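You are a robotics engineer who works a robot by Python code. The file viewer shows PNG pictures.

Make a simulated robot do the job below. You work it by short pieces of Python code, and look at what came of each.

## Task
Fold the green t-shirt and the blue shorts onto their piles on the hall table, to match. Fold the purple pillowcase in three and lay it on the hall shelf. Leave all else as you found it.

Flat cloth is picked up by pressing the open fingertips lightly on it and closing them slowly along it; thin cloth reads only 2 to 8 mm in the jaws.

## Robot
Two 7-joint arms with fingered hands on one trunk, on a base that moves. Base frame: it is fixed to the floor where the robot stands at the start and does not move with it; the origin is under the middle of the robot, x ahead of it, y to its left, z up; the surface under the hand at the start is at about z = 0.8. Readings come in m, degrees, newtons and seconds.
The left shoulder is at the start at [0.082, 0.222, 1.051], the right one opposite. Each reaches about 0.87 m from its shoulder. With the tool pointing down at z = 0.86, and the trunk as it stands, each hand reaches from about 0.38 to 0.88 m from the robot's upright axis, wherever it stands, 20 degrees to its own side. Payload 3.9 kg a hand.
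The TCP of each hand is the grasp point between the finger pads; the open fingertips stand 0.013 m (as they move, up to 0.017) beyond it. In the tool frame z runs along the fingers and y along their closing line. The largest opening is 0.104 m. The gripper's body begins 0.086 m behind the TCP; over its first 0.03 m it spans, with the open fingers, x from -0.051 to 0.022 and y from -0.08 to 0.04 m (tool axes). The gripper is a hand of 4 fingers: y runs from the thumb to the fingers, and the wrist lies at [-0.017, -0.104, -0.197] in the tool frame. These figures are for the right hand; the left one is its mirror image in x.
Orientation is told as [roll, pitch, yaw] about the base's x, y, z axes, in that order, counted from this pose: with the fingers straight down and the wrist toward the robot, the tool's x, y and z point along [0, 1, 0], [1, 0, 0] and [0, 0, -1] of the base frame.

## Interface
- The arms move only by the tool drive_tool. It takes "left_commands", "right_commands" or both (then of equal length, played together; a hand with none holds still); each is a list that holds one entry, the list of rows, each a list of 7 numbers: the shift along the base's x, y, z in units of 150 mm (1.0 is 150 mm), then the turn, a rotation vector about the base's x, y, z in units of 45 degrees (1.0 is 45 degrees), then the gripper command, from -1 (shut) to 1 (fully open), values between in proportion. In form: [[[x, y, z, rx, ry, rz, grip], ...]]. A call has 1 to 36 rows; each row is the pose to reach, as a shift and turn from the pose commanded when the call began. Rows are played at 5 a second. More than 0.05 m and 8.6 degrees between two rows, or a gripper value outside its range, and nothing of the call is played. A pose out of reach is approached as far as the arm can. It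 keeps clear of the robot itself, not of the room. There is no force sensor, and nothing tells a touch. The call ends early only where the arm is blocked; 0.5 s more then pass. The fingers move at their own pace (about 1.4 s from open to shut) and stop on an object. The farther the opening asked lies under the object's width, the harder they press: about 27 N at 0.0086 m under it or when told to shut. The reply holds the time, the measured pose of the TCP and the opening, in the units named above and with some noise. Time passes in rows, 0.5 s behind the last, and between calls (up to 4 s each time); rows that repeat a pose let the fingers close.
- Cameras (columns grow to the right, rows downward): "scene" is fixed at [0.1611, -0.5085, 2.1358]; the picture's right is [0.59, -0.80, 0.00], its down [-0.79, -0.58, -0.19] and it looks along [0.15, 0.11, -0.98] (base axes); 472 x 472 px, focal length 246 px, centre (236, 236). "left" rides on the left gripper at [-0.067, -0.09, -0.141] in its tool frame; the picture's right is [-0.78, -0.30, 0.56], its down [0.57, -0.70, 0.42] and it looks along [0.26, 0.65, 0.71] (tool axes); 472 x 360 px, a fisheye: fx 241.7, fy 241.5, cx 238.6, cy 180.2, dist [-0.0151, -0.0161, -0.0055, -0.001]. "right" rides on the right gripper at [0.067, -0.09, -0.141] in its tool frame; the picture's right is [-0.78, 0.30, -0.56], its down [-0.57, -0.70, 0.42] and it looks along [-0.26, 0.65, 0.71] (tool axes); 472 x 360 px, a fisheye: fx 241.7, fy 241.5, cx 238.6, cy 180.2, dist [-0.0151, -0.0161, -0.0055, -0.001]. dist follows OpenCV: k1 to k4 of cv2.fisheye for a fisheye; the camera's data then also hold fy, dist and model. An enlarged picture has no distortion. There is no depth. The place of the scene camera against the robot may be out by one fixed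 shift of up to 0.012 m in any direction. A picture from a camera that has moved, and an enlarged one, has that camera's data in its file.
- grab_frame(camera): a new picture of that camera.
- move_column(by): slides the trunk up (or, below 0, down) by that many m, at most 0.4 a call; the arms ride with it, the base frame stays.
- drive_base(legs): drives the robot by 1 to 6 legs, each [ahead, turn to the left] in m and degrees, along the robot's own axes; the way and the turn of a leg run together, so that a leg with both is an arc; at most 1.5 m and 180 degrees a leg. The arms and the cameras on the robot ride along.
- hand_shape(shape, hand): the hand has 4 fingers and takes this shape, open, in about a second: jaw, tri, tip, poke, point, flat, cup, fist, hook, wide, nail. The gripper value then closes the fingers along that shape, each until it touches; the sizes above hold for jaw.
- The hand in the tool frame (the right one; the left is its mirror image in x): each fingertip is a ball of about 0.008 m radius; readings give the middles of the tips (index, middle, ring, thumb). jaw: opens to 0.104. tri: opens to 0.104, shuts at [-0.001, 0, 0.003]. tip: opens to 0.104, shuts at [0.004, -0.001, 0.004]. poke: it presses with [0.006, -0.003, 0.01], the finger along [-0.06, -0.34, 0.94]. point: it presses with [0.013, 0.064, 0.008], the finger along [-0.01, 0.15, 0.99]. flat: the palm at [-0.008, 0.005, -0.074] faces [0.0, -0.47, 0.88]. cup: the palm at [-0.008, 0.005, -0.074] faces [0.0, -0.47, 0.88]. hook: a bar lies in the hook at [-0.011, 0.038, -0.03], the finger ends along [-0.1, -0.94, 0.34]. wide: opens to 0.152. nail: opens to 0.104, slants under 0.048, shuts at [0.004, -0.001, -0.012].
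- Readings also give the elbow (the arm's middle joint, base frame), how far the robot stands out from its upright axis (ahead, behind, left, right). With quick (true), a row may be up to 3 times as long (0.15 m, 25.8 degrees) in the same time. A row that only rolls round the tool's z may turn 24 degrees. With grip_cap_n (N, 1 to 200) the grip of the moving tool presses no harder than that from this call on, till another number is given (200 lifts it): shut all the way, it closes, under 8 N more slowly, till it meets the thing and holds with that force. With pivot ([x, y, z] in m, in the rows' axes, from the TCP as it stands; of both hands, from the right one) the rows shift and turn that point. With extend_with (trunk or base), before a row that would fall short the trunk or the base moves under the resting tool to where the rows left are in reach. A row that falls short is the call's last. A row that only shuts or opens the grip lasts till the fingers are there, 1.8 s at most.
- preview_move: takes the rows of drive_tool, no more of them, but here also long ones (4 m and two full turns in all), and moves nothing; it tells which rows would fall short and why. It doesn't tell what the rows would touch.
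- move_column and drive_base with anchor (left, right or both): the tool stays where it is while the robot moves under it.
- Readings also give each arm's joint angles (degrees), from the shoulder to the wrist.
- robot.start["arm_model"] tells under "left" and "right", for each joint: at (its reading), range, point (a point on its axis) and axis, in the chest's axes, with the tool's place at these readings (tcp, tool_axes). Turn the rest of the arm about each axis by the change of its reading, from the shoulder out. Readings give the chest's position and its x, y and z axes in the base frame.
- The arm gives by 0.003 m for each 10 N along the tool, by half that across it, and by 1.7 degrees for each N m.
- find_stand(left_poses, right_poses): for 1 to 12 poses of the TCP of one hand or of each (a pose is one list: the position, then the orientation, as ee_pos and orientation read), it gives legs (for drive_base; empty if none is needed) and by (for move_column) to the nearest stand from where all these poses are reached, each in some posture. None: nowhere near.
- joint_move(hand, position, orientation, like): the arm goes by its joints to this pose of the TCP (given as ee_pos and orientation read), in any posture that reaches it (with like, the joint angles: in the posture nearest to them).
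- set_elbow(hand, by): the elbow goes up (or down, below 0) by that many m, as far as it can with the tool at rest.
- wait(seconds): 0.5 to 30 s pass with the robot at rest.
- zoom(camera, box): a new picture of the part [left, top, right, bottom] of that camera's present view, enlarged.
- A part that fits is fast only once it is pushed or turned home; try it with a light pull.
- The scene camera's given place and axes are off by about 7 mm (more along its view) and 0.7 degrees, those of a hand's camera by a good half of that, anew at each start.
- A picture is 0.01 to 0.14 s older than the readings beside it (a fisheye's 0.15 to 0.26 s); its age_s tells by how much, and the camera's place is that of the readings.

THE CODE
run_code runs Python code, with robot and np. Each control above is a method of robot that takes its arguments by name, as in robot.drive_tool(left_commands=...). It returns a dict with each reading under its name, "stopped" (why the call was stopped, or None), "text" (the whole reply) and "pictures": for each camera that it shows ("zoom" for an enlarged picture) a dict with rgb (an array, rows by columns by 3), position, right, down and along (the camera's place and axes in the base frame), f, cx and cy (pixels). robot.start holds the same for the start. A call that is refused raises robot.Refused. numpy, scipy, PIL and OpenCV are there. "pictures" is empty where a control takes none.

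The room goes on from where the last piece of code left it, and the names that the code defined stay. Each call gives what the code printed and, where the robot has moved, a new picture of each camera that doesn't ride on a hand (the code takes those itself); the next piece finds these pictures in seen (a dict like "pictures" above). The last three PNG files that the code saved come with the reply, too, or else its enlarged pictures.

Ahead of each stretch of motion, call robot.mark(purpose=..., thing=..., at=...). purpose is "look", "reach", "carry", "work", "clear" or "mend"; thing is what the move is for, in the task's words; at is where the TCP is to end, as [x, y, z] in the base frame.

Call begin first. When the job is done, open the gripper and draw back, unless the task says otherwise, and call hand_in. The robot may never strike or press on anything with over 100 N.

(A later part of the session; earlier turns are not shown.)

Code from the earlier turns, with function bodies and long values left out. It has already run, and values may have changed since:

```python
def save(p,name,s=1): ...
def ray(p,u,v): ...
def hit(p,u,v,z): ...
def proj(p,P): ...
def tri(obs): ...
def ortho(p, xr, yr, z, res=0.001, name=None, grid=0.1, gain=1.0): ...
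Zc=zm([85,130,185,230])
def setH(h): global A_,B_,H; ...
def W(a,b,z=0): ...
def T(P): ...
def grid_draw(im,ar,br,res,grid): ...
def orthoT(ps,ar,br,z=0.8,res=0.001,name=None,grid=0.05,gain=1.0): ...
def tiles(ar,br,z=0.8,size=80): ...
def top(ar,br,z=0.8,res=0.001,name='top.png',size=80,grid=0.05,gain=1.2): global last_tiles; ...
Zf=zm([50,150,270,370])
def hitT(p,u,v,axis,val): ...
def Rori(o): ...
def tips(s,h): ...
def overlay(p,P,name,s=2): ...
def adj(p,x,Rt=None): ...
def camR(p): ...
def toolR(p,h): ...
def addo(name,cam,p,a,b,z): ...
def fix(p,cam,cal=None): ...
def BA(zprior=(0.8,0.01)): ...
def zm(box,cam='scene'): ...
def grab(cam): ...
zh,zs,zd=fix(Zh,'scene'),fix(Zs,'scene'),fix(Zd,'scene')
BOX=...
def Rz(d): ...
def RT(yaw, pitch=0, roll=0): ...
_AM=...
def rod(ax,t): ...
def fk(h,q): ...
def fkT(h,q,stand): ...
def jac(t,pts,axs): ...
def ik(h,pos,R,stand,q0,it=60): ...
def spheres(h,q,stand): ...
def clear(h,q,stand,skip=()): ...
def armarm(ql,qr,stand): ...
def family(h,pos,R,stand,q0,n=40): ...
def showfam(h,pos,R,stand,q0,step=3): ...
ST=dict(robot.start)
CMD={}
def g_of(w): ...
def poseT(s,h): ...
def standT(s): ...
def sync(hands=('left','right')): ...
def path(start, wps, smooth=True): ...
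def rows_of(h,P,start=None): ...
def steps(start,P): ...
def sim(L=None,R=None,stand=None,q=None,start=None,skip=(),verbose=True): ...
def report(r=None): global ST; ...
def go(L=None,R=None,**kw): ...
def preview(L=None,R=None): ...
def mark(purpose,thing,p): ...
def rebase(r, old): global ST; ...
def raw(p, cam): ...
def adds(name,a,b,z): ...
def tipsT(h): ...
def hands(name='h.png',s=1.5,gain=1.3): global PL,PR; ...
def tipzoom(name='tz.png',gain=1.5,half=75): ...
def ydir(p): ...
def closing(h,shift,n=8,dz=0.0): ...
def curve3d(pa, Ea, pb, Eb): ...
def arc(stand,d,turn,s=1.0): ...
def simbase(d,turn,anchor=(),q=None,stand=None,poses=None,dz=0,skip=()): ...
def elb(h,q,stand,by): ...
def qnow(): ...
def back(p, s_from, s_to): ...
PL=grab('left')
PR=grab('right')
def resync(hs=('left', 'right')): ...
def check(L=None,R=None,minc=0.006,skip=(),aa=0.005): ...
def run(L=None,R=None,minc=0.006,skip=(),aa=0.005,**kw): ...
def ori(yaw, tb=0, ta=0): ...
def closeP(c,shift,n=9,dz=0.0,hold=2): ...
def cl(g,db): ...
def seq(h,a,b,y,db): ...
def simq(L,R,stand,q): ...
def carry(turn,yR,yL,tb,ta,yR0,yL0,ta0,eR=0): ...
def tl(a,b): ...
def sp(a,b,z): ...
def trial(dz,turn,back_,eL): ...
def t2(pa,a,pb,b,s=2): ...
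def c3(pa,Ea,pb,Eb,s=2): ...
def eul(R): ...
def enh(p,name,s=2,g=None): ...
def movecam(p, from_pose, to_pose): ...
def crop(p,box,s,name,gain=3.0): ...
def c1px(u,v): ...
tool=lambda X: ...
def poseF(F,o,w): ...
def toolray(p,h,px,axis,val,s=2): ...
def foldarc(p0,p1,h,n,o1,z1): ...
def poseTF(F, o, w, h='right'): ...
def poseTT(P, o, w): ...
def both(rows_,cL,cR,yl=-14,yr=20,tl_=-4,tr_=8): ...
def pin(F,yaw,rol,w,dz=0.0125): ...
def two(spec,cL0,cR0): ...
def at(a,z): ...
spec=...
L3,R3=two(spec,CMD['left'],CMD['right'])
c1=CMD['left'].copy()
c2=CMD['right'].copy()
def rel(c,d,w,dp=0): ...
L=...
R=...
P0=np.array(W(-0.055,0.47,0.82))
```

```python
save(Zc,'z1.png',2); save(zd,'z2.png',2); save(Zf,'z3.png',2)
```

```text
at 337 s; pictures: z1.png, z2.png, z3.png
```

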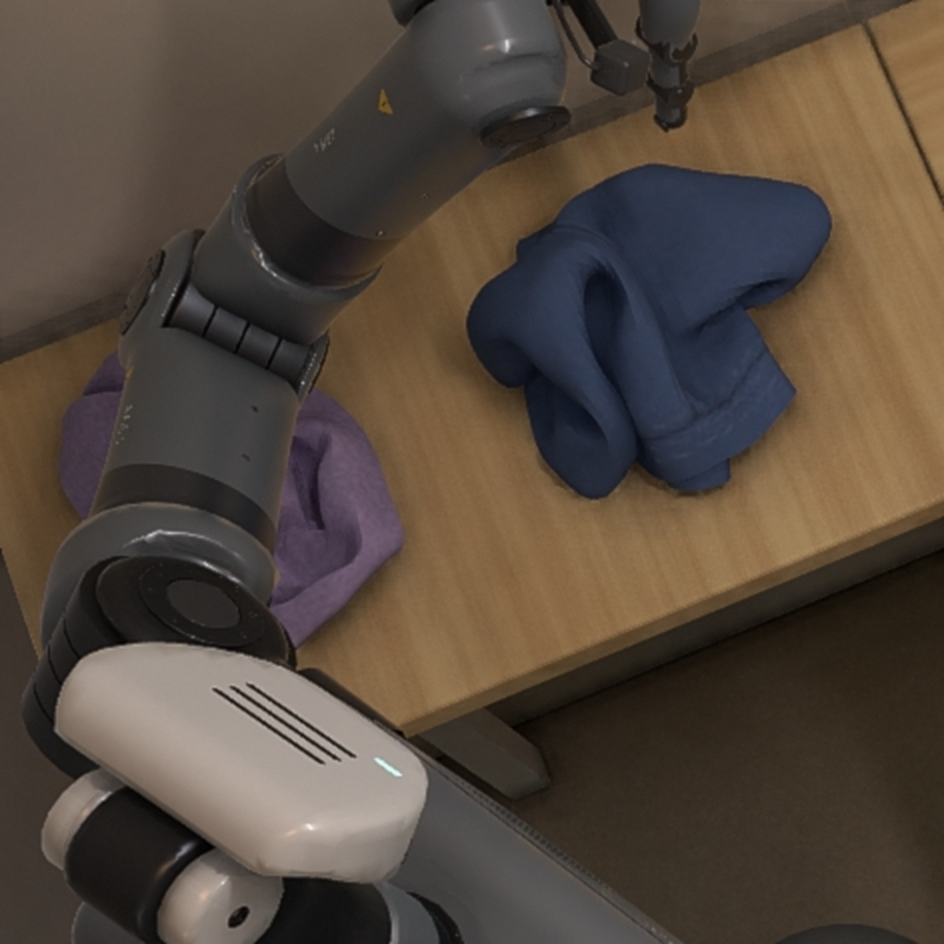

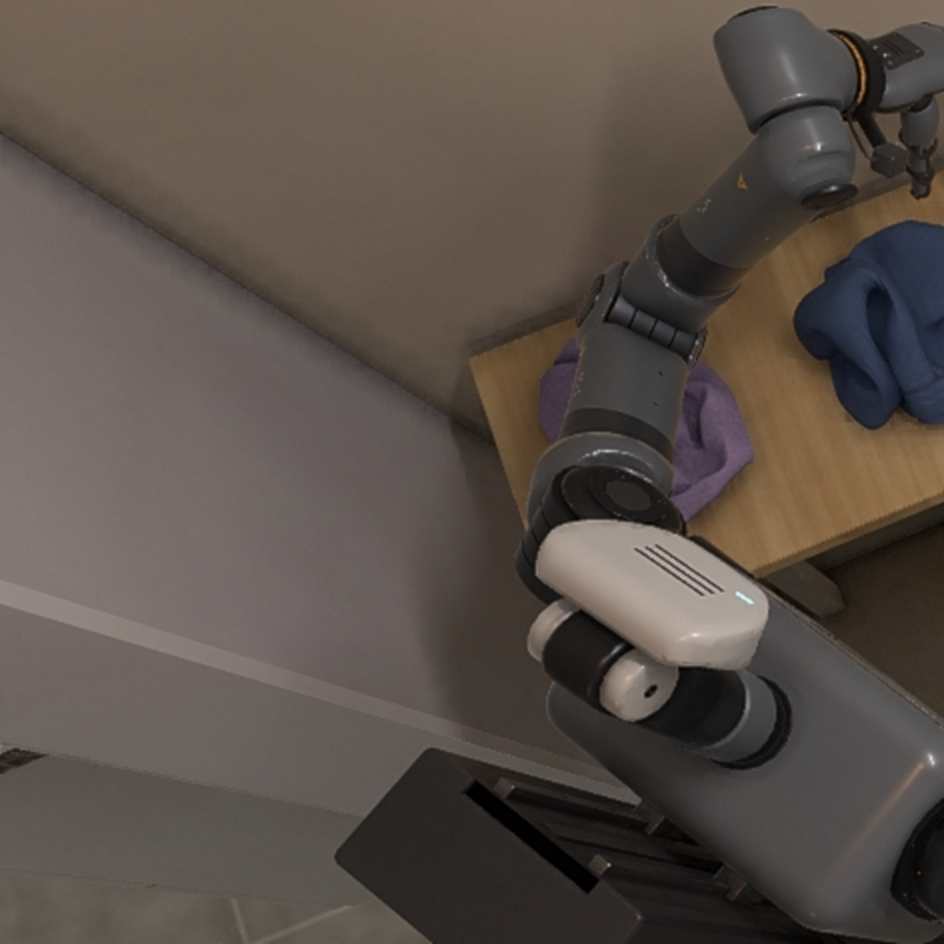

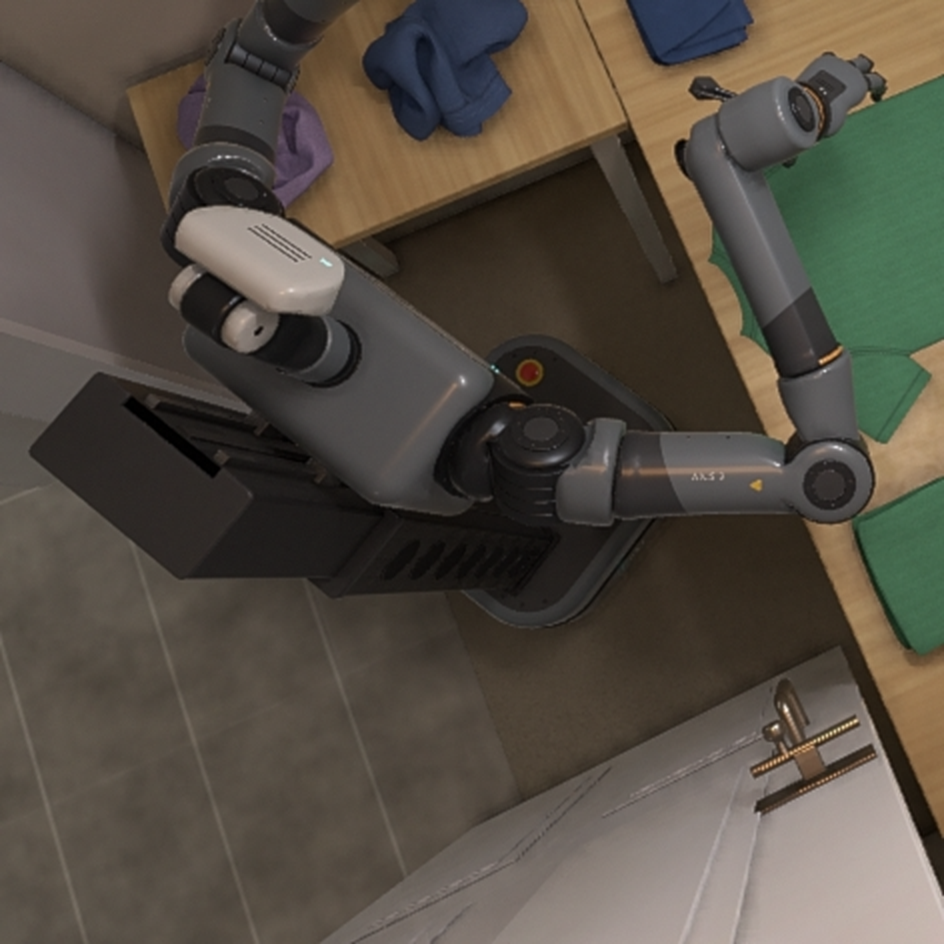

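```python
BOX['heaps']=[-0.15,0.04,0.36,0.58,0.79,0.87]
print(_AM['left'][3])
resync(); s0=standT(ST)
for hd,zc in[(25.4,1.38),(55,1.38)]:
    sd=(s0[0],s0[1],hd,zc)
    for yaw in(0,40,80,120,160):
        print('heading',hd,'yaw',yaw)
        st=back(CMD['left'],sd,s0) if hd>30 else CMD['left']
        L=path(st,[(15,[0.15,0.45,1.0,yaw*0.7+0.3*st[3],0,0,0.05]),(15,[-0.055,0.46,0.86,yaw,0,0,0.05])])
        q=sim(L,None,stand=sd,start={'left':st},skip=('heaps',),verbose=False)
        sim(L[-2:],None,stand=sd,q=q,start={'left':L[-3]},skip=('heaps',))
```

```text
[[ -66.  170.]
 [ -23.  147.]
 [-147.  147.]
 [   2.  144.]
 [-164.  164.]
 [-115.  115.]
 [-172.  172.]]
heading 25.4 yaw 0
  left n 2 step (0.007, 0.0) err 0.0000 clear (0.061, 'wrist-rwall', 1) marg (7, 'j1', 0) q [-59   0  40 113  80 -72 -93] elb [-0.14  0.16  1.21]
  arm-arm (0.286, 'upper-wrist', 0)
heading 25.4 yaw 40
  left n 2 step (0.007, 0.3) err 0.0000 clear (0.074, 'wrist-rwall', 1) marg (5, 'j1', 0) q [-61 -17  40 121  68 -54 -65] elb [-0.08  0.09  1.21]
  arm-arm (0.28, 'upper-wrist', 0)
heading 25.4 yaw 80
  left n 2 step (0.007, 0.5) err 0.0013 clear (0.05, 'upper-rwall', 1) marg (3, 'j1', 0) q [-63  80 -43 111 -54 -56 169] elb [-0.16  0.46  1.38]
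  arm-arm (0.287, 'upper-wrist', 0)
heading 25.4 yaw 120
  left n 2 step (0.007, 0.8) err 0.0170 clear (0.099, 'fing-lwall', 0) marg (3, 'j1', 0) q [-63 -20  14 117 -30 -44  76] elb [-0.06  0.08  1.21]
  arm-arm (0.23, 'fore-wrist', 0)
heading 25.4 yaw 160
  left n 2 step (0.007, 1.0) err 0.0000 clear (0.108, 'cam-lwall', 1) marg (4, 'j2', 0) q [-54 -19  14 118 -32 -75 107] elb [-0.05  0.1   1.18]
  arm-arm (0.197, 'wrist-cam', 0)
heading 55 yaw 0
  left n 2 step (0.009, 0.1) err 0.0000 clear (-0.055, 'upper-rwall', 0) marg (31, 'j1', 0) q [-35  84 -35 104 -16  19  45] elb [-0.3   0.34  1.34]
  arm-arm (0.226, 'hand-cam', 0)
heading 55 yaw 40
  left n 2 step (0.009, 0.1) err 0.0000 clear (-0.012, 'upper-rwall', 0) marg (9, 'j7', 1) q [  48   92 -134  107  -80  -36  163] elb [-0.22  0.46  1.39]
  arm-arm (0.219, 'cam-cam', 0)
heading 55 yaw 80
  left n 2 step (0.009, 0.3) err 0.0000 clear (0.031, 'fore-rwall', 0) marg (11, 'j1', 0) q [-55  28 -11 119 -20 -33  59] elb [-0.25  0.1   1.22]
  arm-arm (0.145, 'cam-cam', 0)
heading 55 yaw 120
  left n 2 step (0.009, 0.6) err 0.0000 clear (-0.052, 'upper-rwall', 0) marg (23, 'j1', 0) q [-43  43 -27 120 -26 -71 113] elb [-0.27  0.19  1.21]
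  arm-arm (0.108, 'cam-cam', 0)
heading 55 yaw 160
  left n 2 step (0.009, 0.8) err 0.0000 clear (0.066, 'upper-rwall', 0) marg (21, 'j6', 0) q [-35  13 -16 113 -29 -93 118] elb [-0.16  0.13  1.13]
  arm-arm (0.046, 'wrist-cam', 0)
at 337 s; pictures: none, as the robot has not moved
```

```python
def camat(h,p):
    Rm=RT(*p[3:6]); m=1 if h=='right' else -1
    v=lambda x: np.array(W(*(Rm@np.array(x))))
    ref=dict(PR if h=='right' else PL)
    ref['position']=np.array(W(*(np.array(p[:3])+Rm@[0.067*m,-0.09,-0.141])))
    ref['right']=v([-0.78,0.30*m,-0.56*m]); ref['down']=v([-0.57*m,-0.70,0.42]); ref['along']=v([-0.26*m,0.65,0.71]); return ref
for p in([0.38,0.20,1.00,95,-15,0,0.05],[0.36,0.22,1.0,105,-12,0,0.05],[0.40,0.22,1.0,85,-20,0,0.05]):
    c=camat('right',p); print(p,[np.round(proj(c,np.array(W(*X)))) for X in([-0.15,0.36,0.8],[0.04,0.36,0.8],[0.04,0.58,0.8],[-0.15,0.58,0.8])])
    sim(None,path(CMD['right'],[(14,p)]))
```

```text
[0.38, 0.2, 1.0, 95, -15, 0, 0.05] [array([22., 67.]), array([ 57., 107.]), array([121.,  82.]), array([81., 50.])]
  right n 14 step (0.013, 7.1) err 0.0001 clear (0.121, 'upper-shelf', 7) marg (12, 'j4', 11) q [  47   64 -103  132  -19  -24   68] elb [ 0.52 -0.25  1.29]
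  arm-arm (0.121, 'cam-cam', 0)
[0.36, 0.22, 1.0, 105, -12, 0, 0.05] [array([54., 63.]), array([ 87., 109.]), array([156.,  90.]), array([118.,  53.])]
  right n 14 step (0.014, 8.1) err 0.0001 clear (0.111, 'upper-shelf', 8) marg (13, 'j4', 10) q [  58   57 -108  131   -3  -22   57] elb [ 0.55 -0.21  1.3 ]
  arm-arm (0.121, 'cam-cam', 0)
[0.4, 0.22, 1.0, 85, -20, 0, 0.05] [array([-19.,  85.]), array([ 11., 121.]), array([73., 85.]), array([33., 57.])]
  right n 14 step (0.01, 6.1) err 0.0002 clear (0.122, 'upper-shelf', 8) marg (16, 'j4', 10) q [ 40  61 -97 128 -31 -28  82] elb [ 0.51 -0.25  1.26]
  arm-arm (0.12, 'cam-cam', 0)
at 337 s; pictures: none, as the robot has not moved
```

```python
R=path(CMD['right'],[(14,[0.40,0.19,1.03,100,-10,0,0.05])])
mark('look','purple pillowcase',R[-1])
run(None,R)
hands('h.png',gain=1.4)
u,v=proj(PR,P0); print(u,v)
pH=zm([u-55,v-55,u+55,v+55],'right'); save({'rgb':np.clip(pH['rgb']*1.8,0,255)},'z1.png',2)
```

```text
right n 14 step (0.014, 7.6) err 0.0001 clear (0.119, 'upper-shelf', 6) marg (5, 'j4', 12) q [  59   68 -105  139    6  -23   51] elb [ 0.54 -0.25  1.34]
  arm-arm (0.121, 'cam-cam', 0)
t 340.2 stand [ 0.111  0.05  25.366  1.381]
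  left [0.4213 0.4982 0.9605] [ -5.6 -14.4   2.2] dev [ 0.9 -1.9 -1.1] w 0.0492 q [ -7  75 -40 114   4 -10  50] elb [-0.04  0.53  1.28] (0.038, 'upper-lwall')
  right [0.4002 0.1905 1.0299] [100.1 -10.4   0.4] dev [ 0.2  0.5 -0.1] w 0.0476 q [  58   68 -106  138    4  -22   52] elb [ 0.54 -0.25  1.34] (0.149, 'upper-shelf')
90.45442497248044 60.84879187395512
at 340 s; pictures: scene, h.png, z1.png
```

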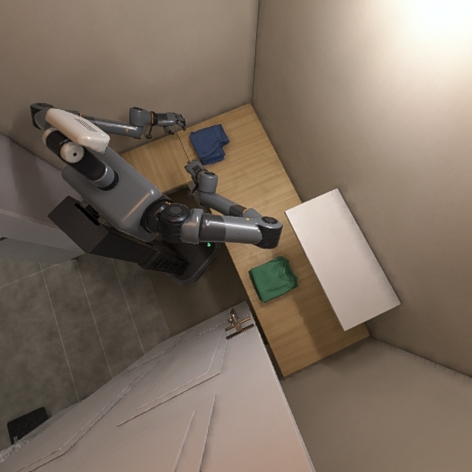

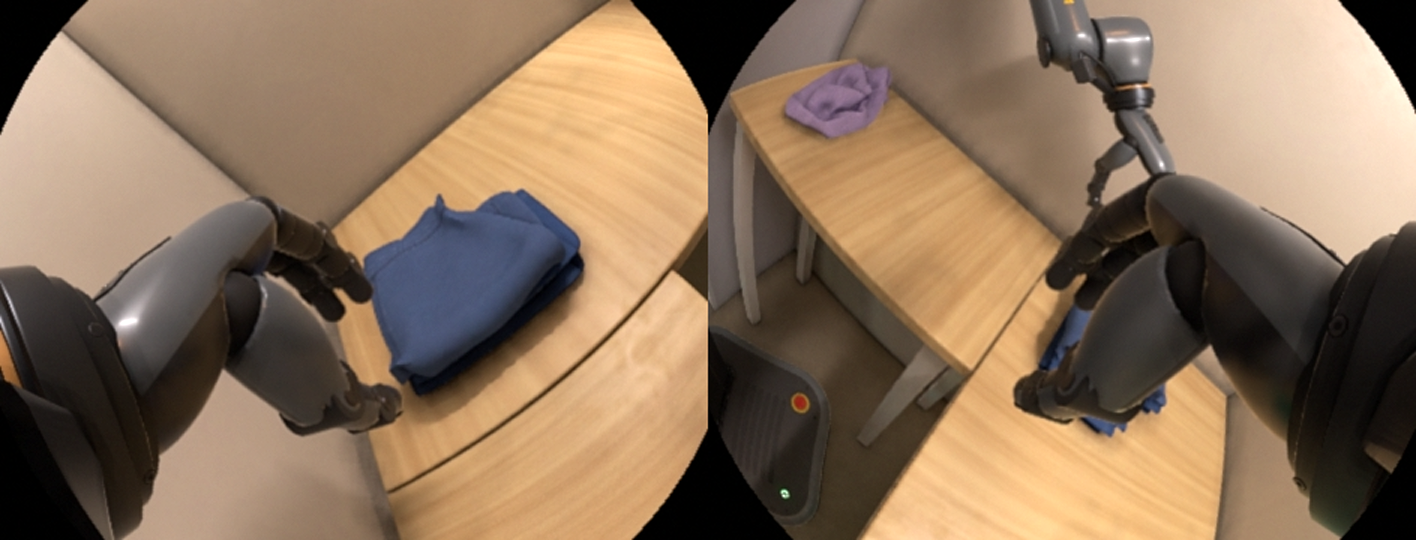

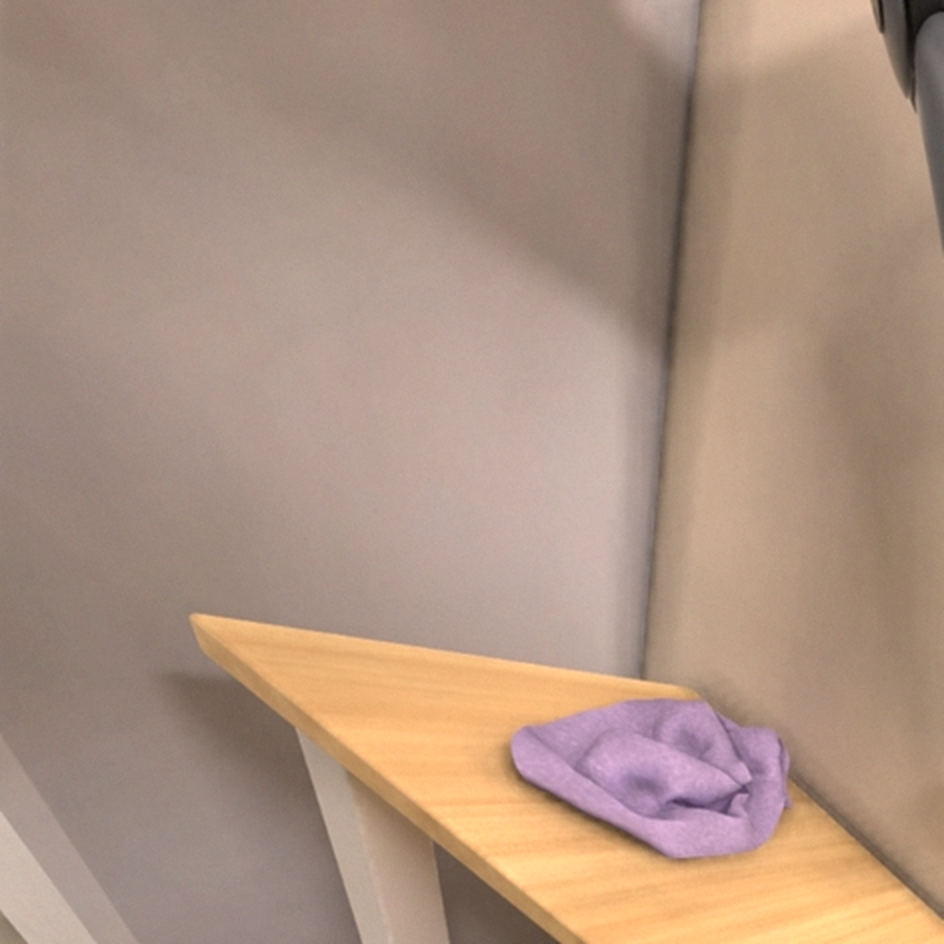

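```python
pH=zm([58,48,118,88],'right'); save({'rgb':np.clip(pH['rgb']*1.9,0,255)},'z1.png',2.4); print(pH['rgb'].shape,pH['f'],pH['cx'],pH['cy'])
pH2=zm([82,50,122,80],'right'); save({'rgb':np.clip(pH2['rgb']*1.9,0,255)},'z2.png',2.4); print(pH2['f'])
orthoT([pH],(-0.2,0.1),(0.31,0.62),z=0.83,res=0.0004,name='z3.png',grid=0.05,gain=1.9)
```

```text
(472, 472, 3) 841.0 963.0 776.6
1430.1
at 340 s; pictures: z1.png, z2.png, z3.png
```

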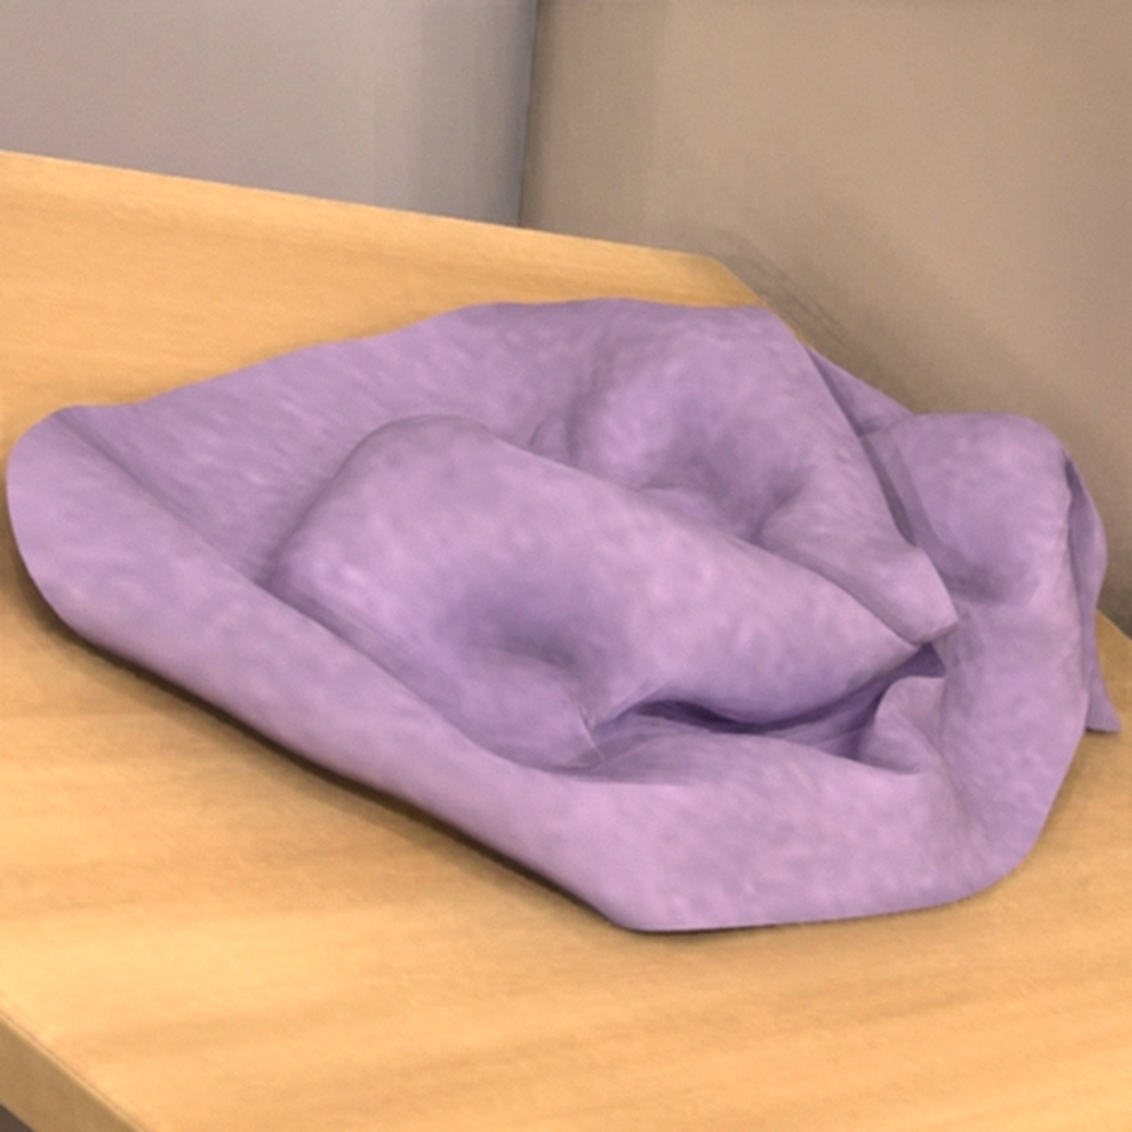

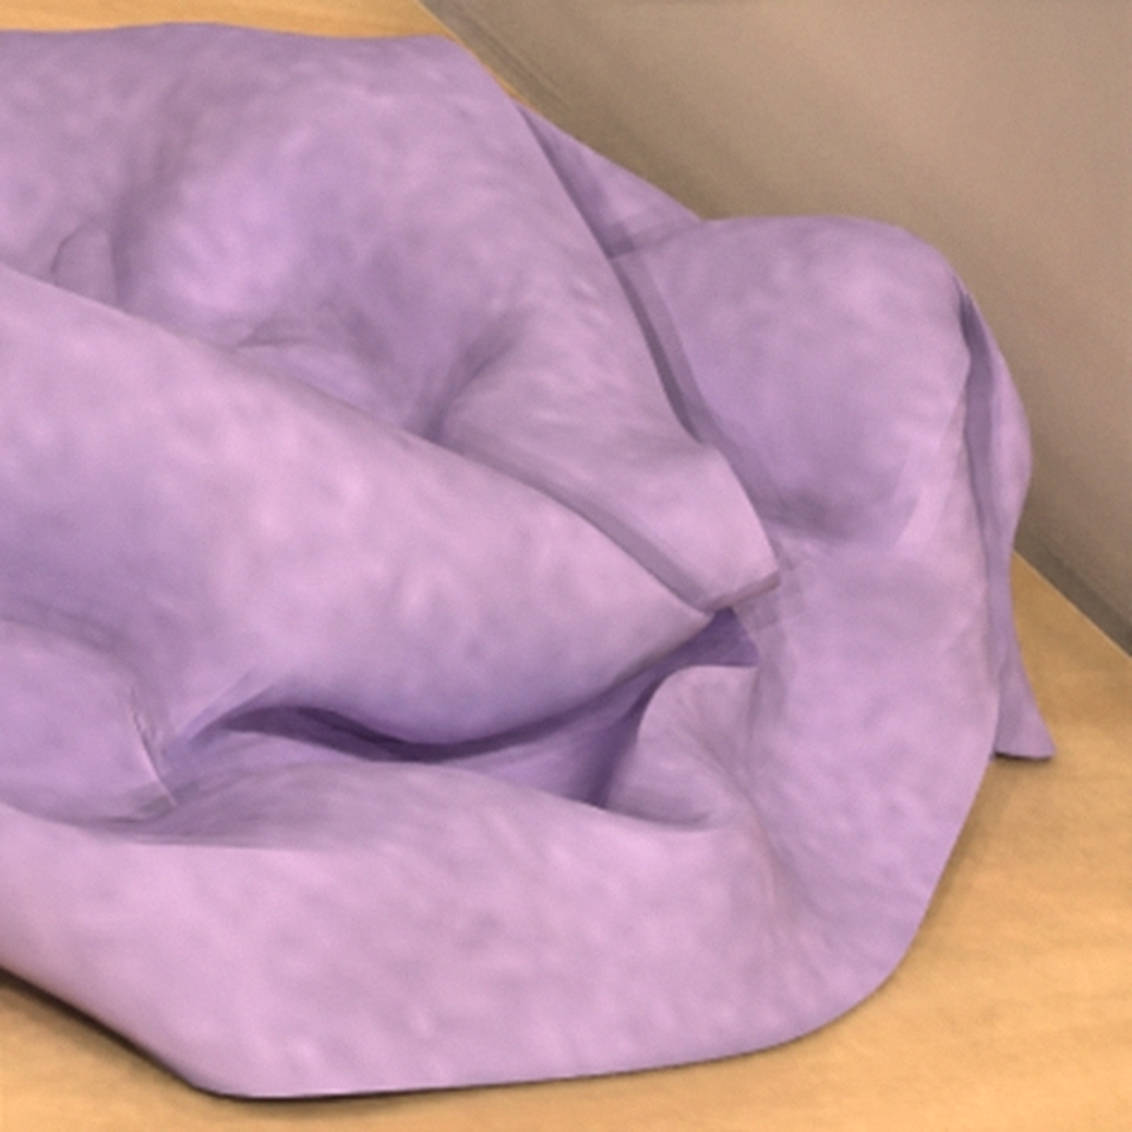

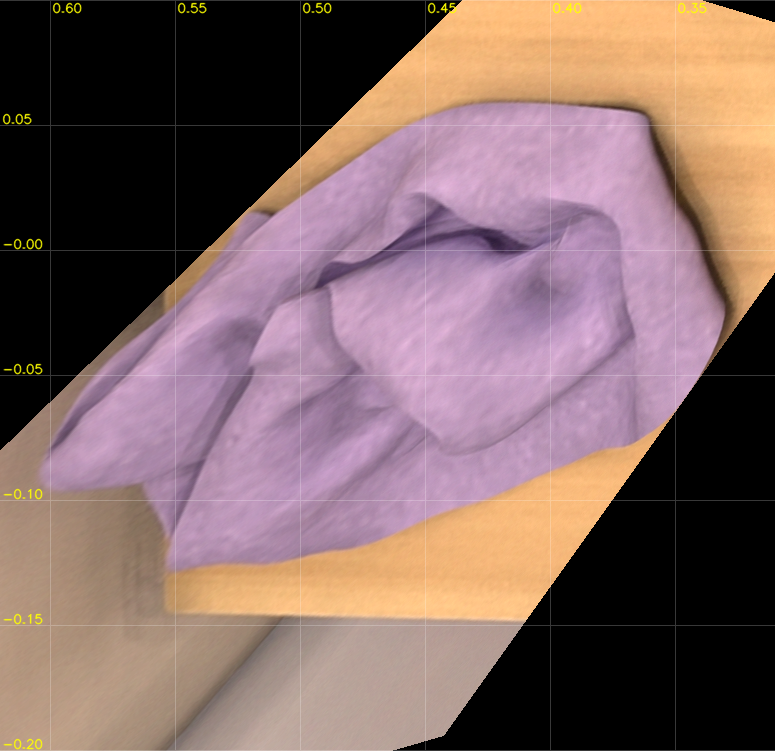

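```python
for px in[(1053,752),(995,753),(1030,690),(1015,600)]:
    print(px,[hitT(pH2,px[0]/2.4,px[1]/2.4,2,z) for z in(0.802,0.815)])
print('table corner',hitT(pH,722/2.4,262/2.4,2,0.8),'edge',hitT(pH2,1131/2.4,655/2.4,2,0.8),'heap front',hitT(pH2,240/2.4,1098/2.4,2,0.802),hitT(pH2,780/2.4,1045/2.4,2,0.805))
u,v=proj(Zc,np.array(W(-0.02,0.565,0.802))); print(2*u,2*v)
def bestq(h,p,stand,n=40,skip=(),seed=0):
    rng=np.random.default_rng(seed); rg=_AM[h][3]; out=[]
    for _ in range(n):
        q,e=ik(h,np.array(p[:3]),RT(*p[3:6]),stand,rg[:,0]+rng.random(7)*(rg[:,1]-rg[:,0])*0.8+0.1*(rg[:,1]-rg[:,0]),it=80)
        if e<1e-3:
            m=np.minimum(q-rg[:,0],rg[:,1]-q).min(); c=clear(h,q,stand,skip); out.append((min(m/200,c[0]),round(m),c,np.round(q).astype(int),np.round(fkT(h,q,stand)[2][3],2)))
    out.sort(key=lambda r:-r[0]); return out
sd=(s0[0],s0[1],25.4,1.49)
for yaw in(0,45,90,135,170):
    o=bestq('left',[-0.02,0.555,0.812,*ori(yaw,0,8),0.03],sd,n=25,skip=('heaps','side'))
    print(yaw,[r[1:] for r in o[:2]])
```

```text
(1053, 752) [array([-0.016,  0.561,  0.802]), array([-0.002,  0.543,  0.815])]
(995, 753) [array([-0.016,  0.55 ,  0.802]), array([-0.002,  0.532,  0.815])]
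(1030, 690) [array([-0.028,  0.569,  0.802]), array([-0.014,  0.551,  0.815])]
(1015, 600) [array([-0.048,  0.586,  0.802]), array([-0.032,  0.566,  0.815])]
table corner [-0.19  0.6   0.8 ] edge [-0.037  0.6    0.8  ] heap front [0.029 0.39  0.802] [0.035 0.46  0.805]
208.3961139939522 338.2263039188092
0 [(29, (0.021, 'fing-lwall'), array([-37,  26,  11,  48, -53,  45,  37]), array([-0.12,  0.32,  1.27])), (35, (0.021, 'fing-lwall'), array([-31,  15,  37,  47, -83,  56,  41]), array([-0.08,  0.3 ,  1.24]))]
45 [(25, (0.01, 'fing-lwall'), array([-36,   2,  36,  59, -63,  30,  57]), array([-0.07,  0.22,  1.24])), (12, (0.01, 'fing-lwall'), array([  21,    3,  135,   75,   26,  -75, -121]), array([0.15, 0.35, 1.21]))]
90 [(11, (0.026, 'fing-lwall'), array([ 29,  -9, 136,  86,  38, -48, -89]), array([0.2 , 0.3 , 1.22])), (23, (0.026, 'fing-lwall'), array([ -43,    7,   18,   67, -102,  -12,  149]), array([-0.1 ,  0.22,  1.26]))]
135 [(10, (0.027, 'fing-lwall'), array([ 36, -13, 133,  79,  -9,  -9, -10]), array([0.24, 0.3 , 1.24])), (8, (0.027, 'fing-lwall'), array([ 39,  -9, 139,  82,   7, -13, -31]), array([0.25, 0.32, 1.25]))]
170 [(12, (0.015, 'cam-lwall'), array([  38,   53, -135,   67, -104,   36,   18]), array([0.12, 0.53, 1.34])), (5, (0.015, 'cam-lwall'), array([  39,  -12,  142,   87,  130,   20, -127]), array([0.24, 0.3 , 1.24]))]
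at 340 s; pictures: none, as the robot has not moved
```

```python
orthoT([Zc],(-0.2,0.1),(0.31,0.62),z=0.83,res=0.0004,name='z3.png',grid=0.05,gain=1.9)
pH3=zm([100,56,124,80],'right'); save({'rgb':np.clip(pH3['rgb']*1.9,0,255)},'z2.png',2); print(pH3['f'])
```

```text
1760.8
at 340 s; pictures: z3.png, z2.png
```

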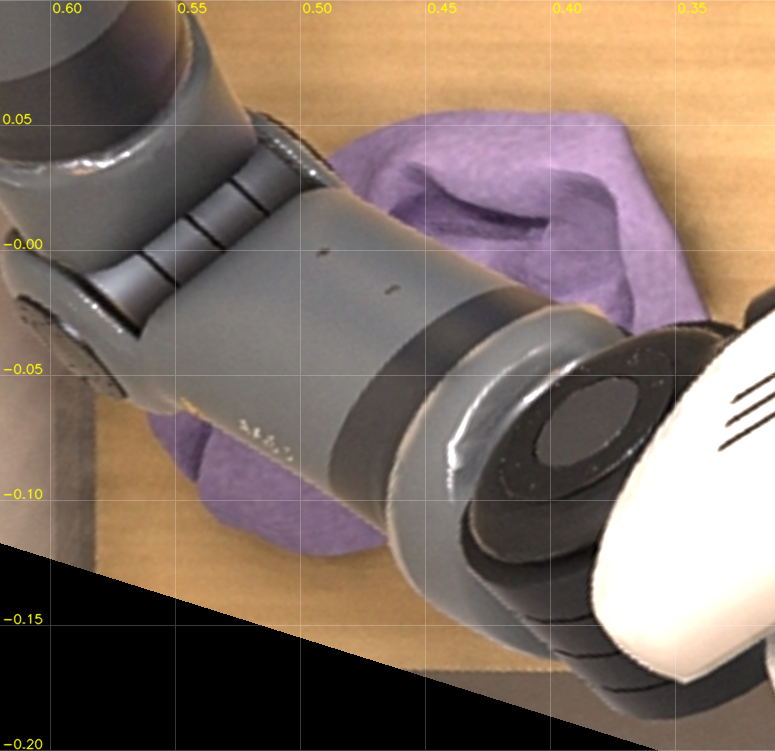

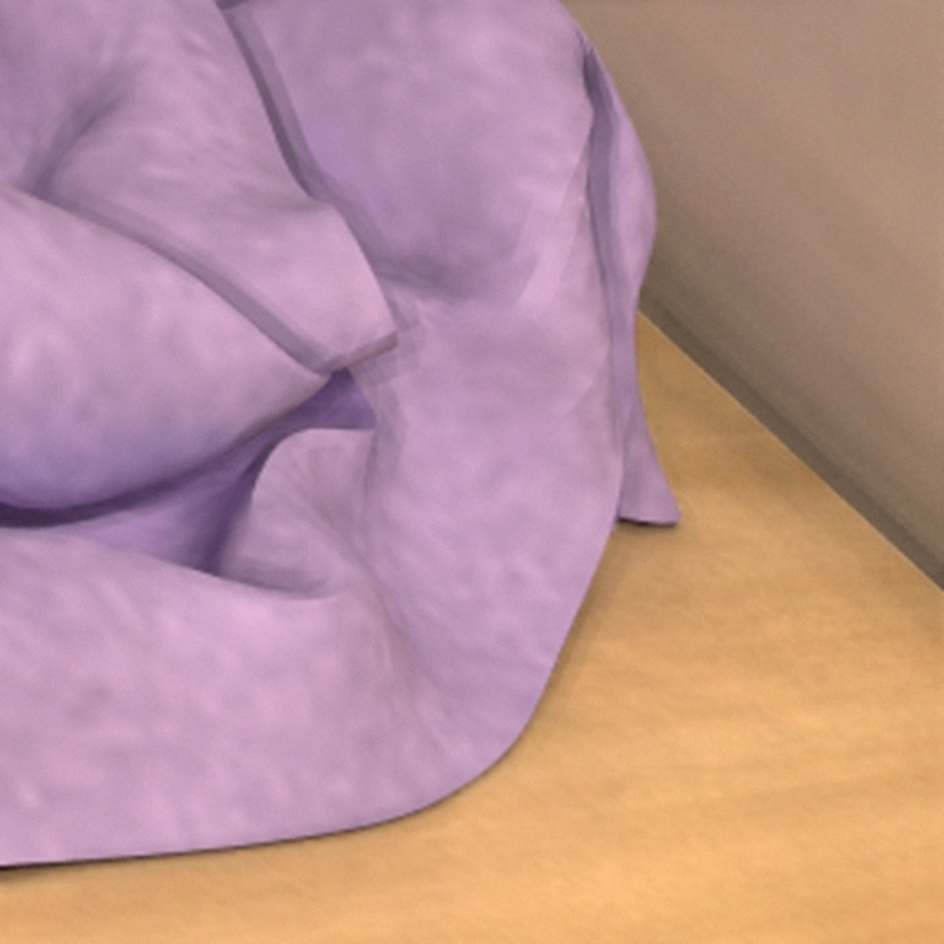

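```python
print(ST['trunk travel left (down, up)'])
resync(); s0=standT(ST); dz=0.10; sd=s0[:3]+(s0[3]+dz,)
for anch in((),('left',)):
    q,sd=simbase(0,0,anchor=anch,dz=dz,skip=('heaps',))
    st=CMD['left']+[0,0,0 if anch else dz,0,0,0,0]
    for yaw in(5,25):
        L=path(st,[(8,[0.22,0.49,0.95,yaw*0.5,-8,4,0.04]),(10,[-0.01,0.52,0.93,*ori(yaw,4,8),0.04])])
        qq=sim(L,None,stand=sd,q=q,start={'left':st},skip=('heaps',))
```

```text
[-0.83, 0.11]
 base -> [ 0.111  0.05  25.366  1.481] err 0.0000 {'left': (0.038, 'upper-lwall', np.float64(0.07)), 'right': (0.154, 'upper-shelf', np.float64(0.07)), 'aa': (0.208, 'cam-fing')}
    left [ -7  75 -40 114   4 -10  50] elb [-0.04  0.53  1.38] tcp [0.419 0.5   1.058]
    right [  58   68 -106  138    4  -22   52] elb [ 0.54 -0.25  1.44] tcp [0.398 0.191 1.126]
  left n 18 step (0.038, 1.7) err 0.0003 clear (0.007, 'upper-rwall', 13) marg (3, 'j1', 12) q [-63  27  15  90 -69  34  67] elb [-0.2   0.26  1.36]
  arm-arm (0.206, 'cam-fing', 0)
  left n 18 step (0.038, 3.2) err 0.0002 clear (0.011, 'upper-rwall', 11) marg (3, 'j1', 12) q [-63  15  19  93 -75  27  79] elb [-0.18  0.2   1.34]
  arm-arm (0.205, 'cam-fing', 0)
 base -> [ 0.111  0.05  25.366  1.481] err 0.0001 {'left': (0.038, 'upper-lwall', np.float64(0.07)), 'right': (0.154, 'upper-shelf', np.float64(0.07)), 'aa': (0.205, 'cam-fing')}
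    left [ -5  59 -44  97   0  -5  43] elb [-0.02  0.5   1.31] tcp [0.421 0.498 0.96 ]
    right [  58   68 -106  138    4  -22   52] elb [ 0.54 -0.25  1.44] tcp [0.398 0.191 1.126]
  left n 18 step (0.033, 1.7) err 0.0002 clear (0.007, 'upper-rwall', 13) marg (3, 'j1', 12) q [-63  27  15  90 -69  34  67] elb [-0.2   0.26  1.36]
  arm-arm (0.226, 'cam-fing', 0)
  left n 18 step (0.033, 3.2) err 0.0003 clear (0.01, 'upper-rwall', 11) marg (3, 'j1', 12) q [-63  15  19  93 -75  27  79] elb [-0.18  0.2   1.34]
  arm-arm (0.226, 'cam-fing', 0)
at 340 s; pictures: none, as the robot has not moved
```

```python
q,sd=simbase(0,0,anchor=('left',),dz=dz,skip=('heaps',)); st=CMD['left'].copy()
for by in(-0.06,-0.09,-0.11):
    q2=dict(q); q2['left']=elb('left',q['left'],sd,by); print(by,np.round(q2['left']),np.round(fkT('left',q2['left'],sd)[2][3],2))
    L=path(st,[(8,[0.22,0.49,0.925,10,-4,4,0.04]),(10,[-0.005,0.52,0.92,*ori(22,8,8),0.04])])
    qq=sim(L,None,stand=sd,q=q2,start={'left':st},skip=('heaps',))
    L2=path(L[-1],[(8,[-0.02,0.555,0.812,*ori(22,4,8),0.04])])
    qq=sim(L2,None,stand=sd,q=qq,start={'left':L[-1]},skip=('heaps','side'))
```

```text
base -> [ 0.111  0.05  25.366  1.481] err 0.0001 {'left': (0.038, 'upper-lwall', np.float64(0.07)), 'right': (0.154, 'upper-shelf', np.float64(0.07)), 'aa': (0.205, 'cam-fing')}
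    left [ -5  59 -44  97   0  -5  43] elb [-0.02  0.5   1.31] tcp [0.421 0.498 0.96 ]
    right [  58   68 -106  138    4  -22   52] elb [ 0.54 -0.25  1.44] tcp [0.398 0.191 1.126]
-0.06 [-15.  38. -18. 104.  47. -27. -23.] [-0.04  0.41  1.25]
  left n 18 step (0.034, 3.1) err 0.0003 clear (0.014, 'upper-rwall', 13) marg (3, 'j1', 13) q [-63  15  15 114  54 -28 -50] elb [-0.18  0.2   1.34]
  arm-arm (0.213, 'wrist-fing', 0)
  left n 8 step (0.021, 0.7) err 0.0001 clear (0.012, 'fing-lwall', 7) marg (4, 'j1', 0) q [-46  24  14  82  95 -23 -87] elb [-0.15  0.29  1.29]
  arm-arm (0.331, 'upper-upper', 0)
-0.09 [-17.  25.  -8. 104.  48. -38. -37.] [-0.03  0.36  1.22]
  left n 18 step (0.034, 3.1) err 0.0002 clear (0.024, 'upper-rwall', 13) marg (3, 'j1', 14) q [-63  15  15 114  54 -28 -50] elb [-0.18  0.2   1.34]
  arm-arm (0.215, 'wrist-fing', 0)
  left n 8 step (0.021, 0.7) err 0.0001 clear (0.012, 'fing-lwall', 7) marg (4, 'j1', 0) q [-46  24  14  82  95 -23 -87] elb [-0.15  0.29  1.29]
  arm-arm (0.331, 'upper-upper', 0)
-0.11 [-16.  12.   1. 104.  46. -47. -48.] [0.   0.31 1.2 ]
  left n 18 step (0.034, 3.1) err 0.0002 clear (0.046, 'upper-rwall', 17) marg (5, 'j1', 15) q [-61  11  18 114  55 -32 -55] elb [-0.16  0.19  1.32]
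  arm-arm (0.217, 'fore-fing', 0)
  left n 8 step (0.021, 0.7) err 0.0002 clear (0.012, 'fing-lwall', 7) marg (5, 'j1', 0) q [-45  20  18  82  89 -27 -87] elb [-0.14  0.27  1.28]
  arm-arm (0.332, 'upper-upper', 0)
at 340 s; pictures: none, as the robot has not moved
```

```python
for by in(0,-0.07):
  for hv in([0.02,0.51,0.92,*ori(15,24,4),0.04],[0.03,0.50,0.92,*ori(40,26,2),0.04]):
    q2=dict(q); q2['left']=elb('left',q['left'],sd,by) if by else q['left']
    L=path(st,[(18,hv)])
    qq=sim(L,None,stand=sd,q=q2,start={'left':st},skip=('heaps',))
    c=camat('left',hv); print('   cam',np.round(T(c['position']),2),[np.round(proj(c,np.array(W(*X)))) for X in([-0.016,0.56,0.8],[-0.13,0.52,0.82],[0.03,0.39,0.82],[-0.08,0.37,0.82])])
```

```text
left n 18 step (0.033, 3.6) err 0.0002 clear (0.037, 'upper-rwall', 17) marg (8, 'j1', 16) q [-58  69 -21 110  -9 -21  53] elb [-0.17  0.43  1.44]
  arm-arm (0.226, 'cam-fing', 0)
   cam [0.01 0.41 1.07] [array([266., 251.]), array([316., 332.]), array([386., 163.]), array([433., 257.])]
  left n 18 step (0.033, 5.0) err 0.0002 clear (0.016, 'upper-rwall', 16) marg (8, 'j1', 15) q [-58  49 -16 113 -15 -42  57] elb [-0.19  0.35  1.38]
  arm-arm (0.224, 'cam-fing', 1)
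   cam [0.07 0.39 1.05] [array([263., 240.]), array([277., 328.]), array([402., 218.]), array([400., 321.])]
  left n 18 step (0.033, 3.6) err 0.0002 clear (0.022, 'upper-rwall', 16) marg (7, 'j1', 15) q [-59  29   2 116  23 -40 -15] elb [-0.19  0.27  1.34]
  arm-arm (0.213, 'wrist-fing', 0)
   cam [0.01 0.41 1.07] [array([266., 251.]), array([316., 332.]), array([386., 163.]), array([433., 257.])]
  left n 18 step (0.033, 5.0) err 0.0002 clear (0.057, 'wrist-lwall', 0) marg (11, 'j1', 15) q [-55   2   6 116  -5 -45  -2] elb [-0.12  0.17  1.29]
  arm-arm (0.207, 'wrist-fing', 3)
   cam [0.07 0.39 1.05] [array([263., 240.]), array([277., 328.]), array([402., 218.]), array([400., 321.])]
at 340 s; pictures: none, as the robot has not moved
```

```python
for by in(0,-0.07):
  for hv in([0.07,0.53,0.92,*ori(20,24,5),0.03],[0.08,0.53,0.92,*ori(45,24,2),0.03],[0.05,0.545,0.92,*ori(50,20,0),0.03]):
    q2=dict(q); q2['left']=elb('left',q['left'],sd,by) if by else q['left']
    L=path(st,[(18,hv)])
    qq=sim(L,None,stand=sd,q=q2,start={'left':st},skip=('heaps',))
    c=camat('left',hv); print('   cam',np.round(T(c['position']),2),[np.round(proj(c,np.array(W(*X)))) for X in([-0.016,0.56,0.8],[-0.06,0.56,0.84],[-0.13,0.52,0.82],[0.03,0.39,0.82],[-0.08,0.37,0.82])])
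```

```text
left n 18 step (0.029, 3.8) err 0.0003 clear (0.034, 'fing-lwall', 16) marg (17, 'j1', 16) q [-49  69 -25 111  -5 -30  55] elb [-0.16  0.45  1.41]
  arm-arm (0.226, 'cam-fing', 0)
   cam [0.07 0.42 1.07] [array([292., 282.]), array([286., 328.]), array([331., 361.]), array([426., 214.]), array([449., 305.])]
  left n 18 step (0.029, 5.2) err 0.0002 clear (0.03, 'fing-lwall', 16) marg (16, 'j1', 16) q [-50  47 -17 112 -11 -48  57] elb [-0.17  0.37  1.35]
  arm-arm (0.223, 'cam-fing', 3)
   cam [0.12 0.41 1.05] [array([278., 281.]), array([255., 320.]), array([281., 362.]), array([419., 287.]), array([395., 370.])]
  left n 18 step (0.031, 5.4) err 0.0002 clear (0.014, 'fing-lwall', 16) marg (11, 'j1', 16) q [-55  44 -11 110 -11 -40  59] elb [-0.19  0.34  1.36]
  arm-arm (0.225, 'cam-fing', 0)
   cam [0.09 0.43 1.05] [array([284., 268.]), array([257., 308.]), array([279., 357.]), array([433., 279.]), array([399., 370.])]
  left n 18 step (0.029, 3.8) err 0.0003 clear (0.034, 'fing-lwall', 16) marg (15, 'j1', 15) q [-51  23   2 115  14 -46  -9] elb [-0.16  0.27  1.3 ]
  arm-arm (0.213, 'wrist-fing', 0)
   cam [0.07 0.42 1.07] [array([292., 282.]), array([286., 328.]), array([331., 361.]), array([426., 214.]), array([449., 305.])]
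  left n 18 step (0.029, 5.2) err 0.0002 clear (0.03, 'fing-lwall', 16) marg (21, 'j1', 13) q [-45  -1   8 113  -9 -49   2] elb [-0.09  0.18  1.25]
  arm-arm (0.205, 'wrist-fing', 4)
   cam [0.12 0.41 1.05] [array([278., 281.]), array([255., 320.]), array([281., 362.]), array([419., 287.]), array([395., 370.])]
  left n 18 step (0.031, 5.4) err 0.0003 clear (0.014, 'fing-lwall', 16) marg (19, 'j1', 13) q [-47   1  13 112  -1 -46   2] elb [-0.1   0.18  1.26]
  arm-arm (0.211, 'wrist-fing', 2)
   cam [0.09 0.43 1.05] [array([284., 268.]), array([257., 308.]), array([279., 357.]), array([433., 279.]), array([399., 370.])]
at 340 s; pictures: none, as the robot has not moved
```

```python
hv=[0.06,0.525,0.92,*ori(20,24,5),0.03]
mark('reach','purple pillowcase',[-0.02,0.555,0.812])
old=standT(ST); keep=CMD['left'].copy(); r=robot.move_column(by=0.10,anchor='left'); rebase(r,old); CMD['left']=keep; resync()
L=path(CMD['left'],[(18,hv)])
run(L[:11],None,skip=('heaps',))
q=sim(L[11:],None,skip=('heaps',))
```

```text
t 342.2 stand [ 0.114  0.049 25.366  1.478]
  left [0.4212 0.5004 0.9609] [ -5.6 -14.4   2.2] dev [ -2.7   3.2 -96.5] w 0.0492 q [ -5  59 -44  96  -2  -4  45] elb [-0.02  0.49  1.31] (0.054, 'wrist-lwall')
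  right [0.4012 0.1904 1.1296] [100.1 -10.3   0.4] dev [-1.5  0.9  2.8] w 0.0476 q [  60   68 -107  138    3  -22   54] elb [ 0.54 -0.25  1.44] (0.219, 'fore-shelf')
  left n 11 step (0.03, 3.8) err 0.0001 clear (0.052, 'fing-lwall', 10) marg (25, 'j1', 10) q [-41  66 -27 113 -10 -25  54] elb [-0.14  0.45  1.38]
  arm-arm (0.229, 'cam-fing', 0)
t 345.0 stand [ 0.114  0.049 25.366  1.478]
  left [0.1808 0.5166 0.9321] [13.4  8.6  9.5] dev [-0.6 -0.2 -1.6] w 0.0375 q [-41  64 -26 112 -10 -24  51] elb [-0.14  0.45  1.37] (0.053, 'fing-lwall')
  right [0.4012 0.1905 1.13  ] [100.1 -10.4   0.4] dev [-0.   0.1  0.4] w 0.0476 q [  60   68 -107  138    3  -22   54] elb [ 0.54 -0.25  1.44] (0.219, 'fore-shelf')
  left n 7 step (0.028, 3.5) err 0.0003 clear (0.039, 'fing-lwall', 5) marg (13, 'j1', 6) q [-53  68 -23 112  -6 -29  55] elb [-0.16  0.44  1.41]
  arm-arm (0.313, 'cam-fing', 0)
at 345 s; pictures: scene
```

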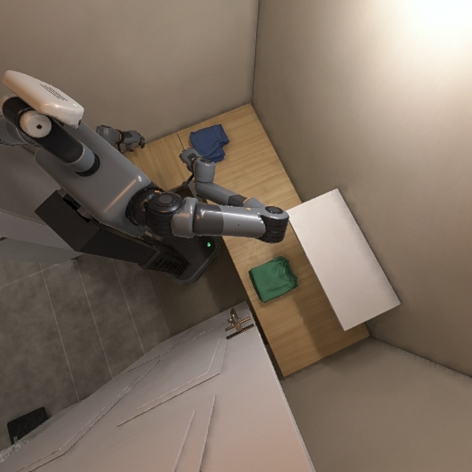

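```python
run(L[11:],None,skip=('heaps',))
hands('h.png',gain=1.6)
pJ=zm([240,200,400,360],'left'); save({'rgb':np.clip(pJ['rgb']*2.0,0,255)},'z1.png',2)
u,v=proj(PR,P0); pK=zm([u-32,v-22,u+32,v+22],'right'); save({'rgb':np.clip(pK['rgb']*1.9,0,255)},'z2.png',2)
```

```text
left n 7 step (0.028, 3.5) err 0.0003 clear (0.039, 'fing-lwall', 5) marg (13, 'j1', 6) q [-53  68 -23 112  -6 -29  55] elb [-0.16  0.44  1.41]
  arm-arm (0.313, 'cam-fing', 0)
t 346.8 stand [ 0.113  0.049 25.366  1.478]
  left [0.0589 0.5256 0.9201] [22.9 20.3 13.4] dev [-1.1  0.6  0.1] w 0.0298 q [-52  67 -23 111  -6 -29  53] elb [-0.16  0.44  1.41] (0.04, 'fing-lwall')
  right [0.401  0.1904 1.13  ] [100.1 -10.4   0.4] dev [-0.2 -0.   0.4] w 0.0476 q [  60   68 -107  138    3  -22   54] elb [ 0.54 -0.25  1.44] (0.219, 'fore-shelf')
at 347 s; pictures: scene, h.png, z1.png, z2.png
```

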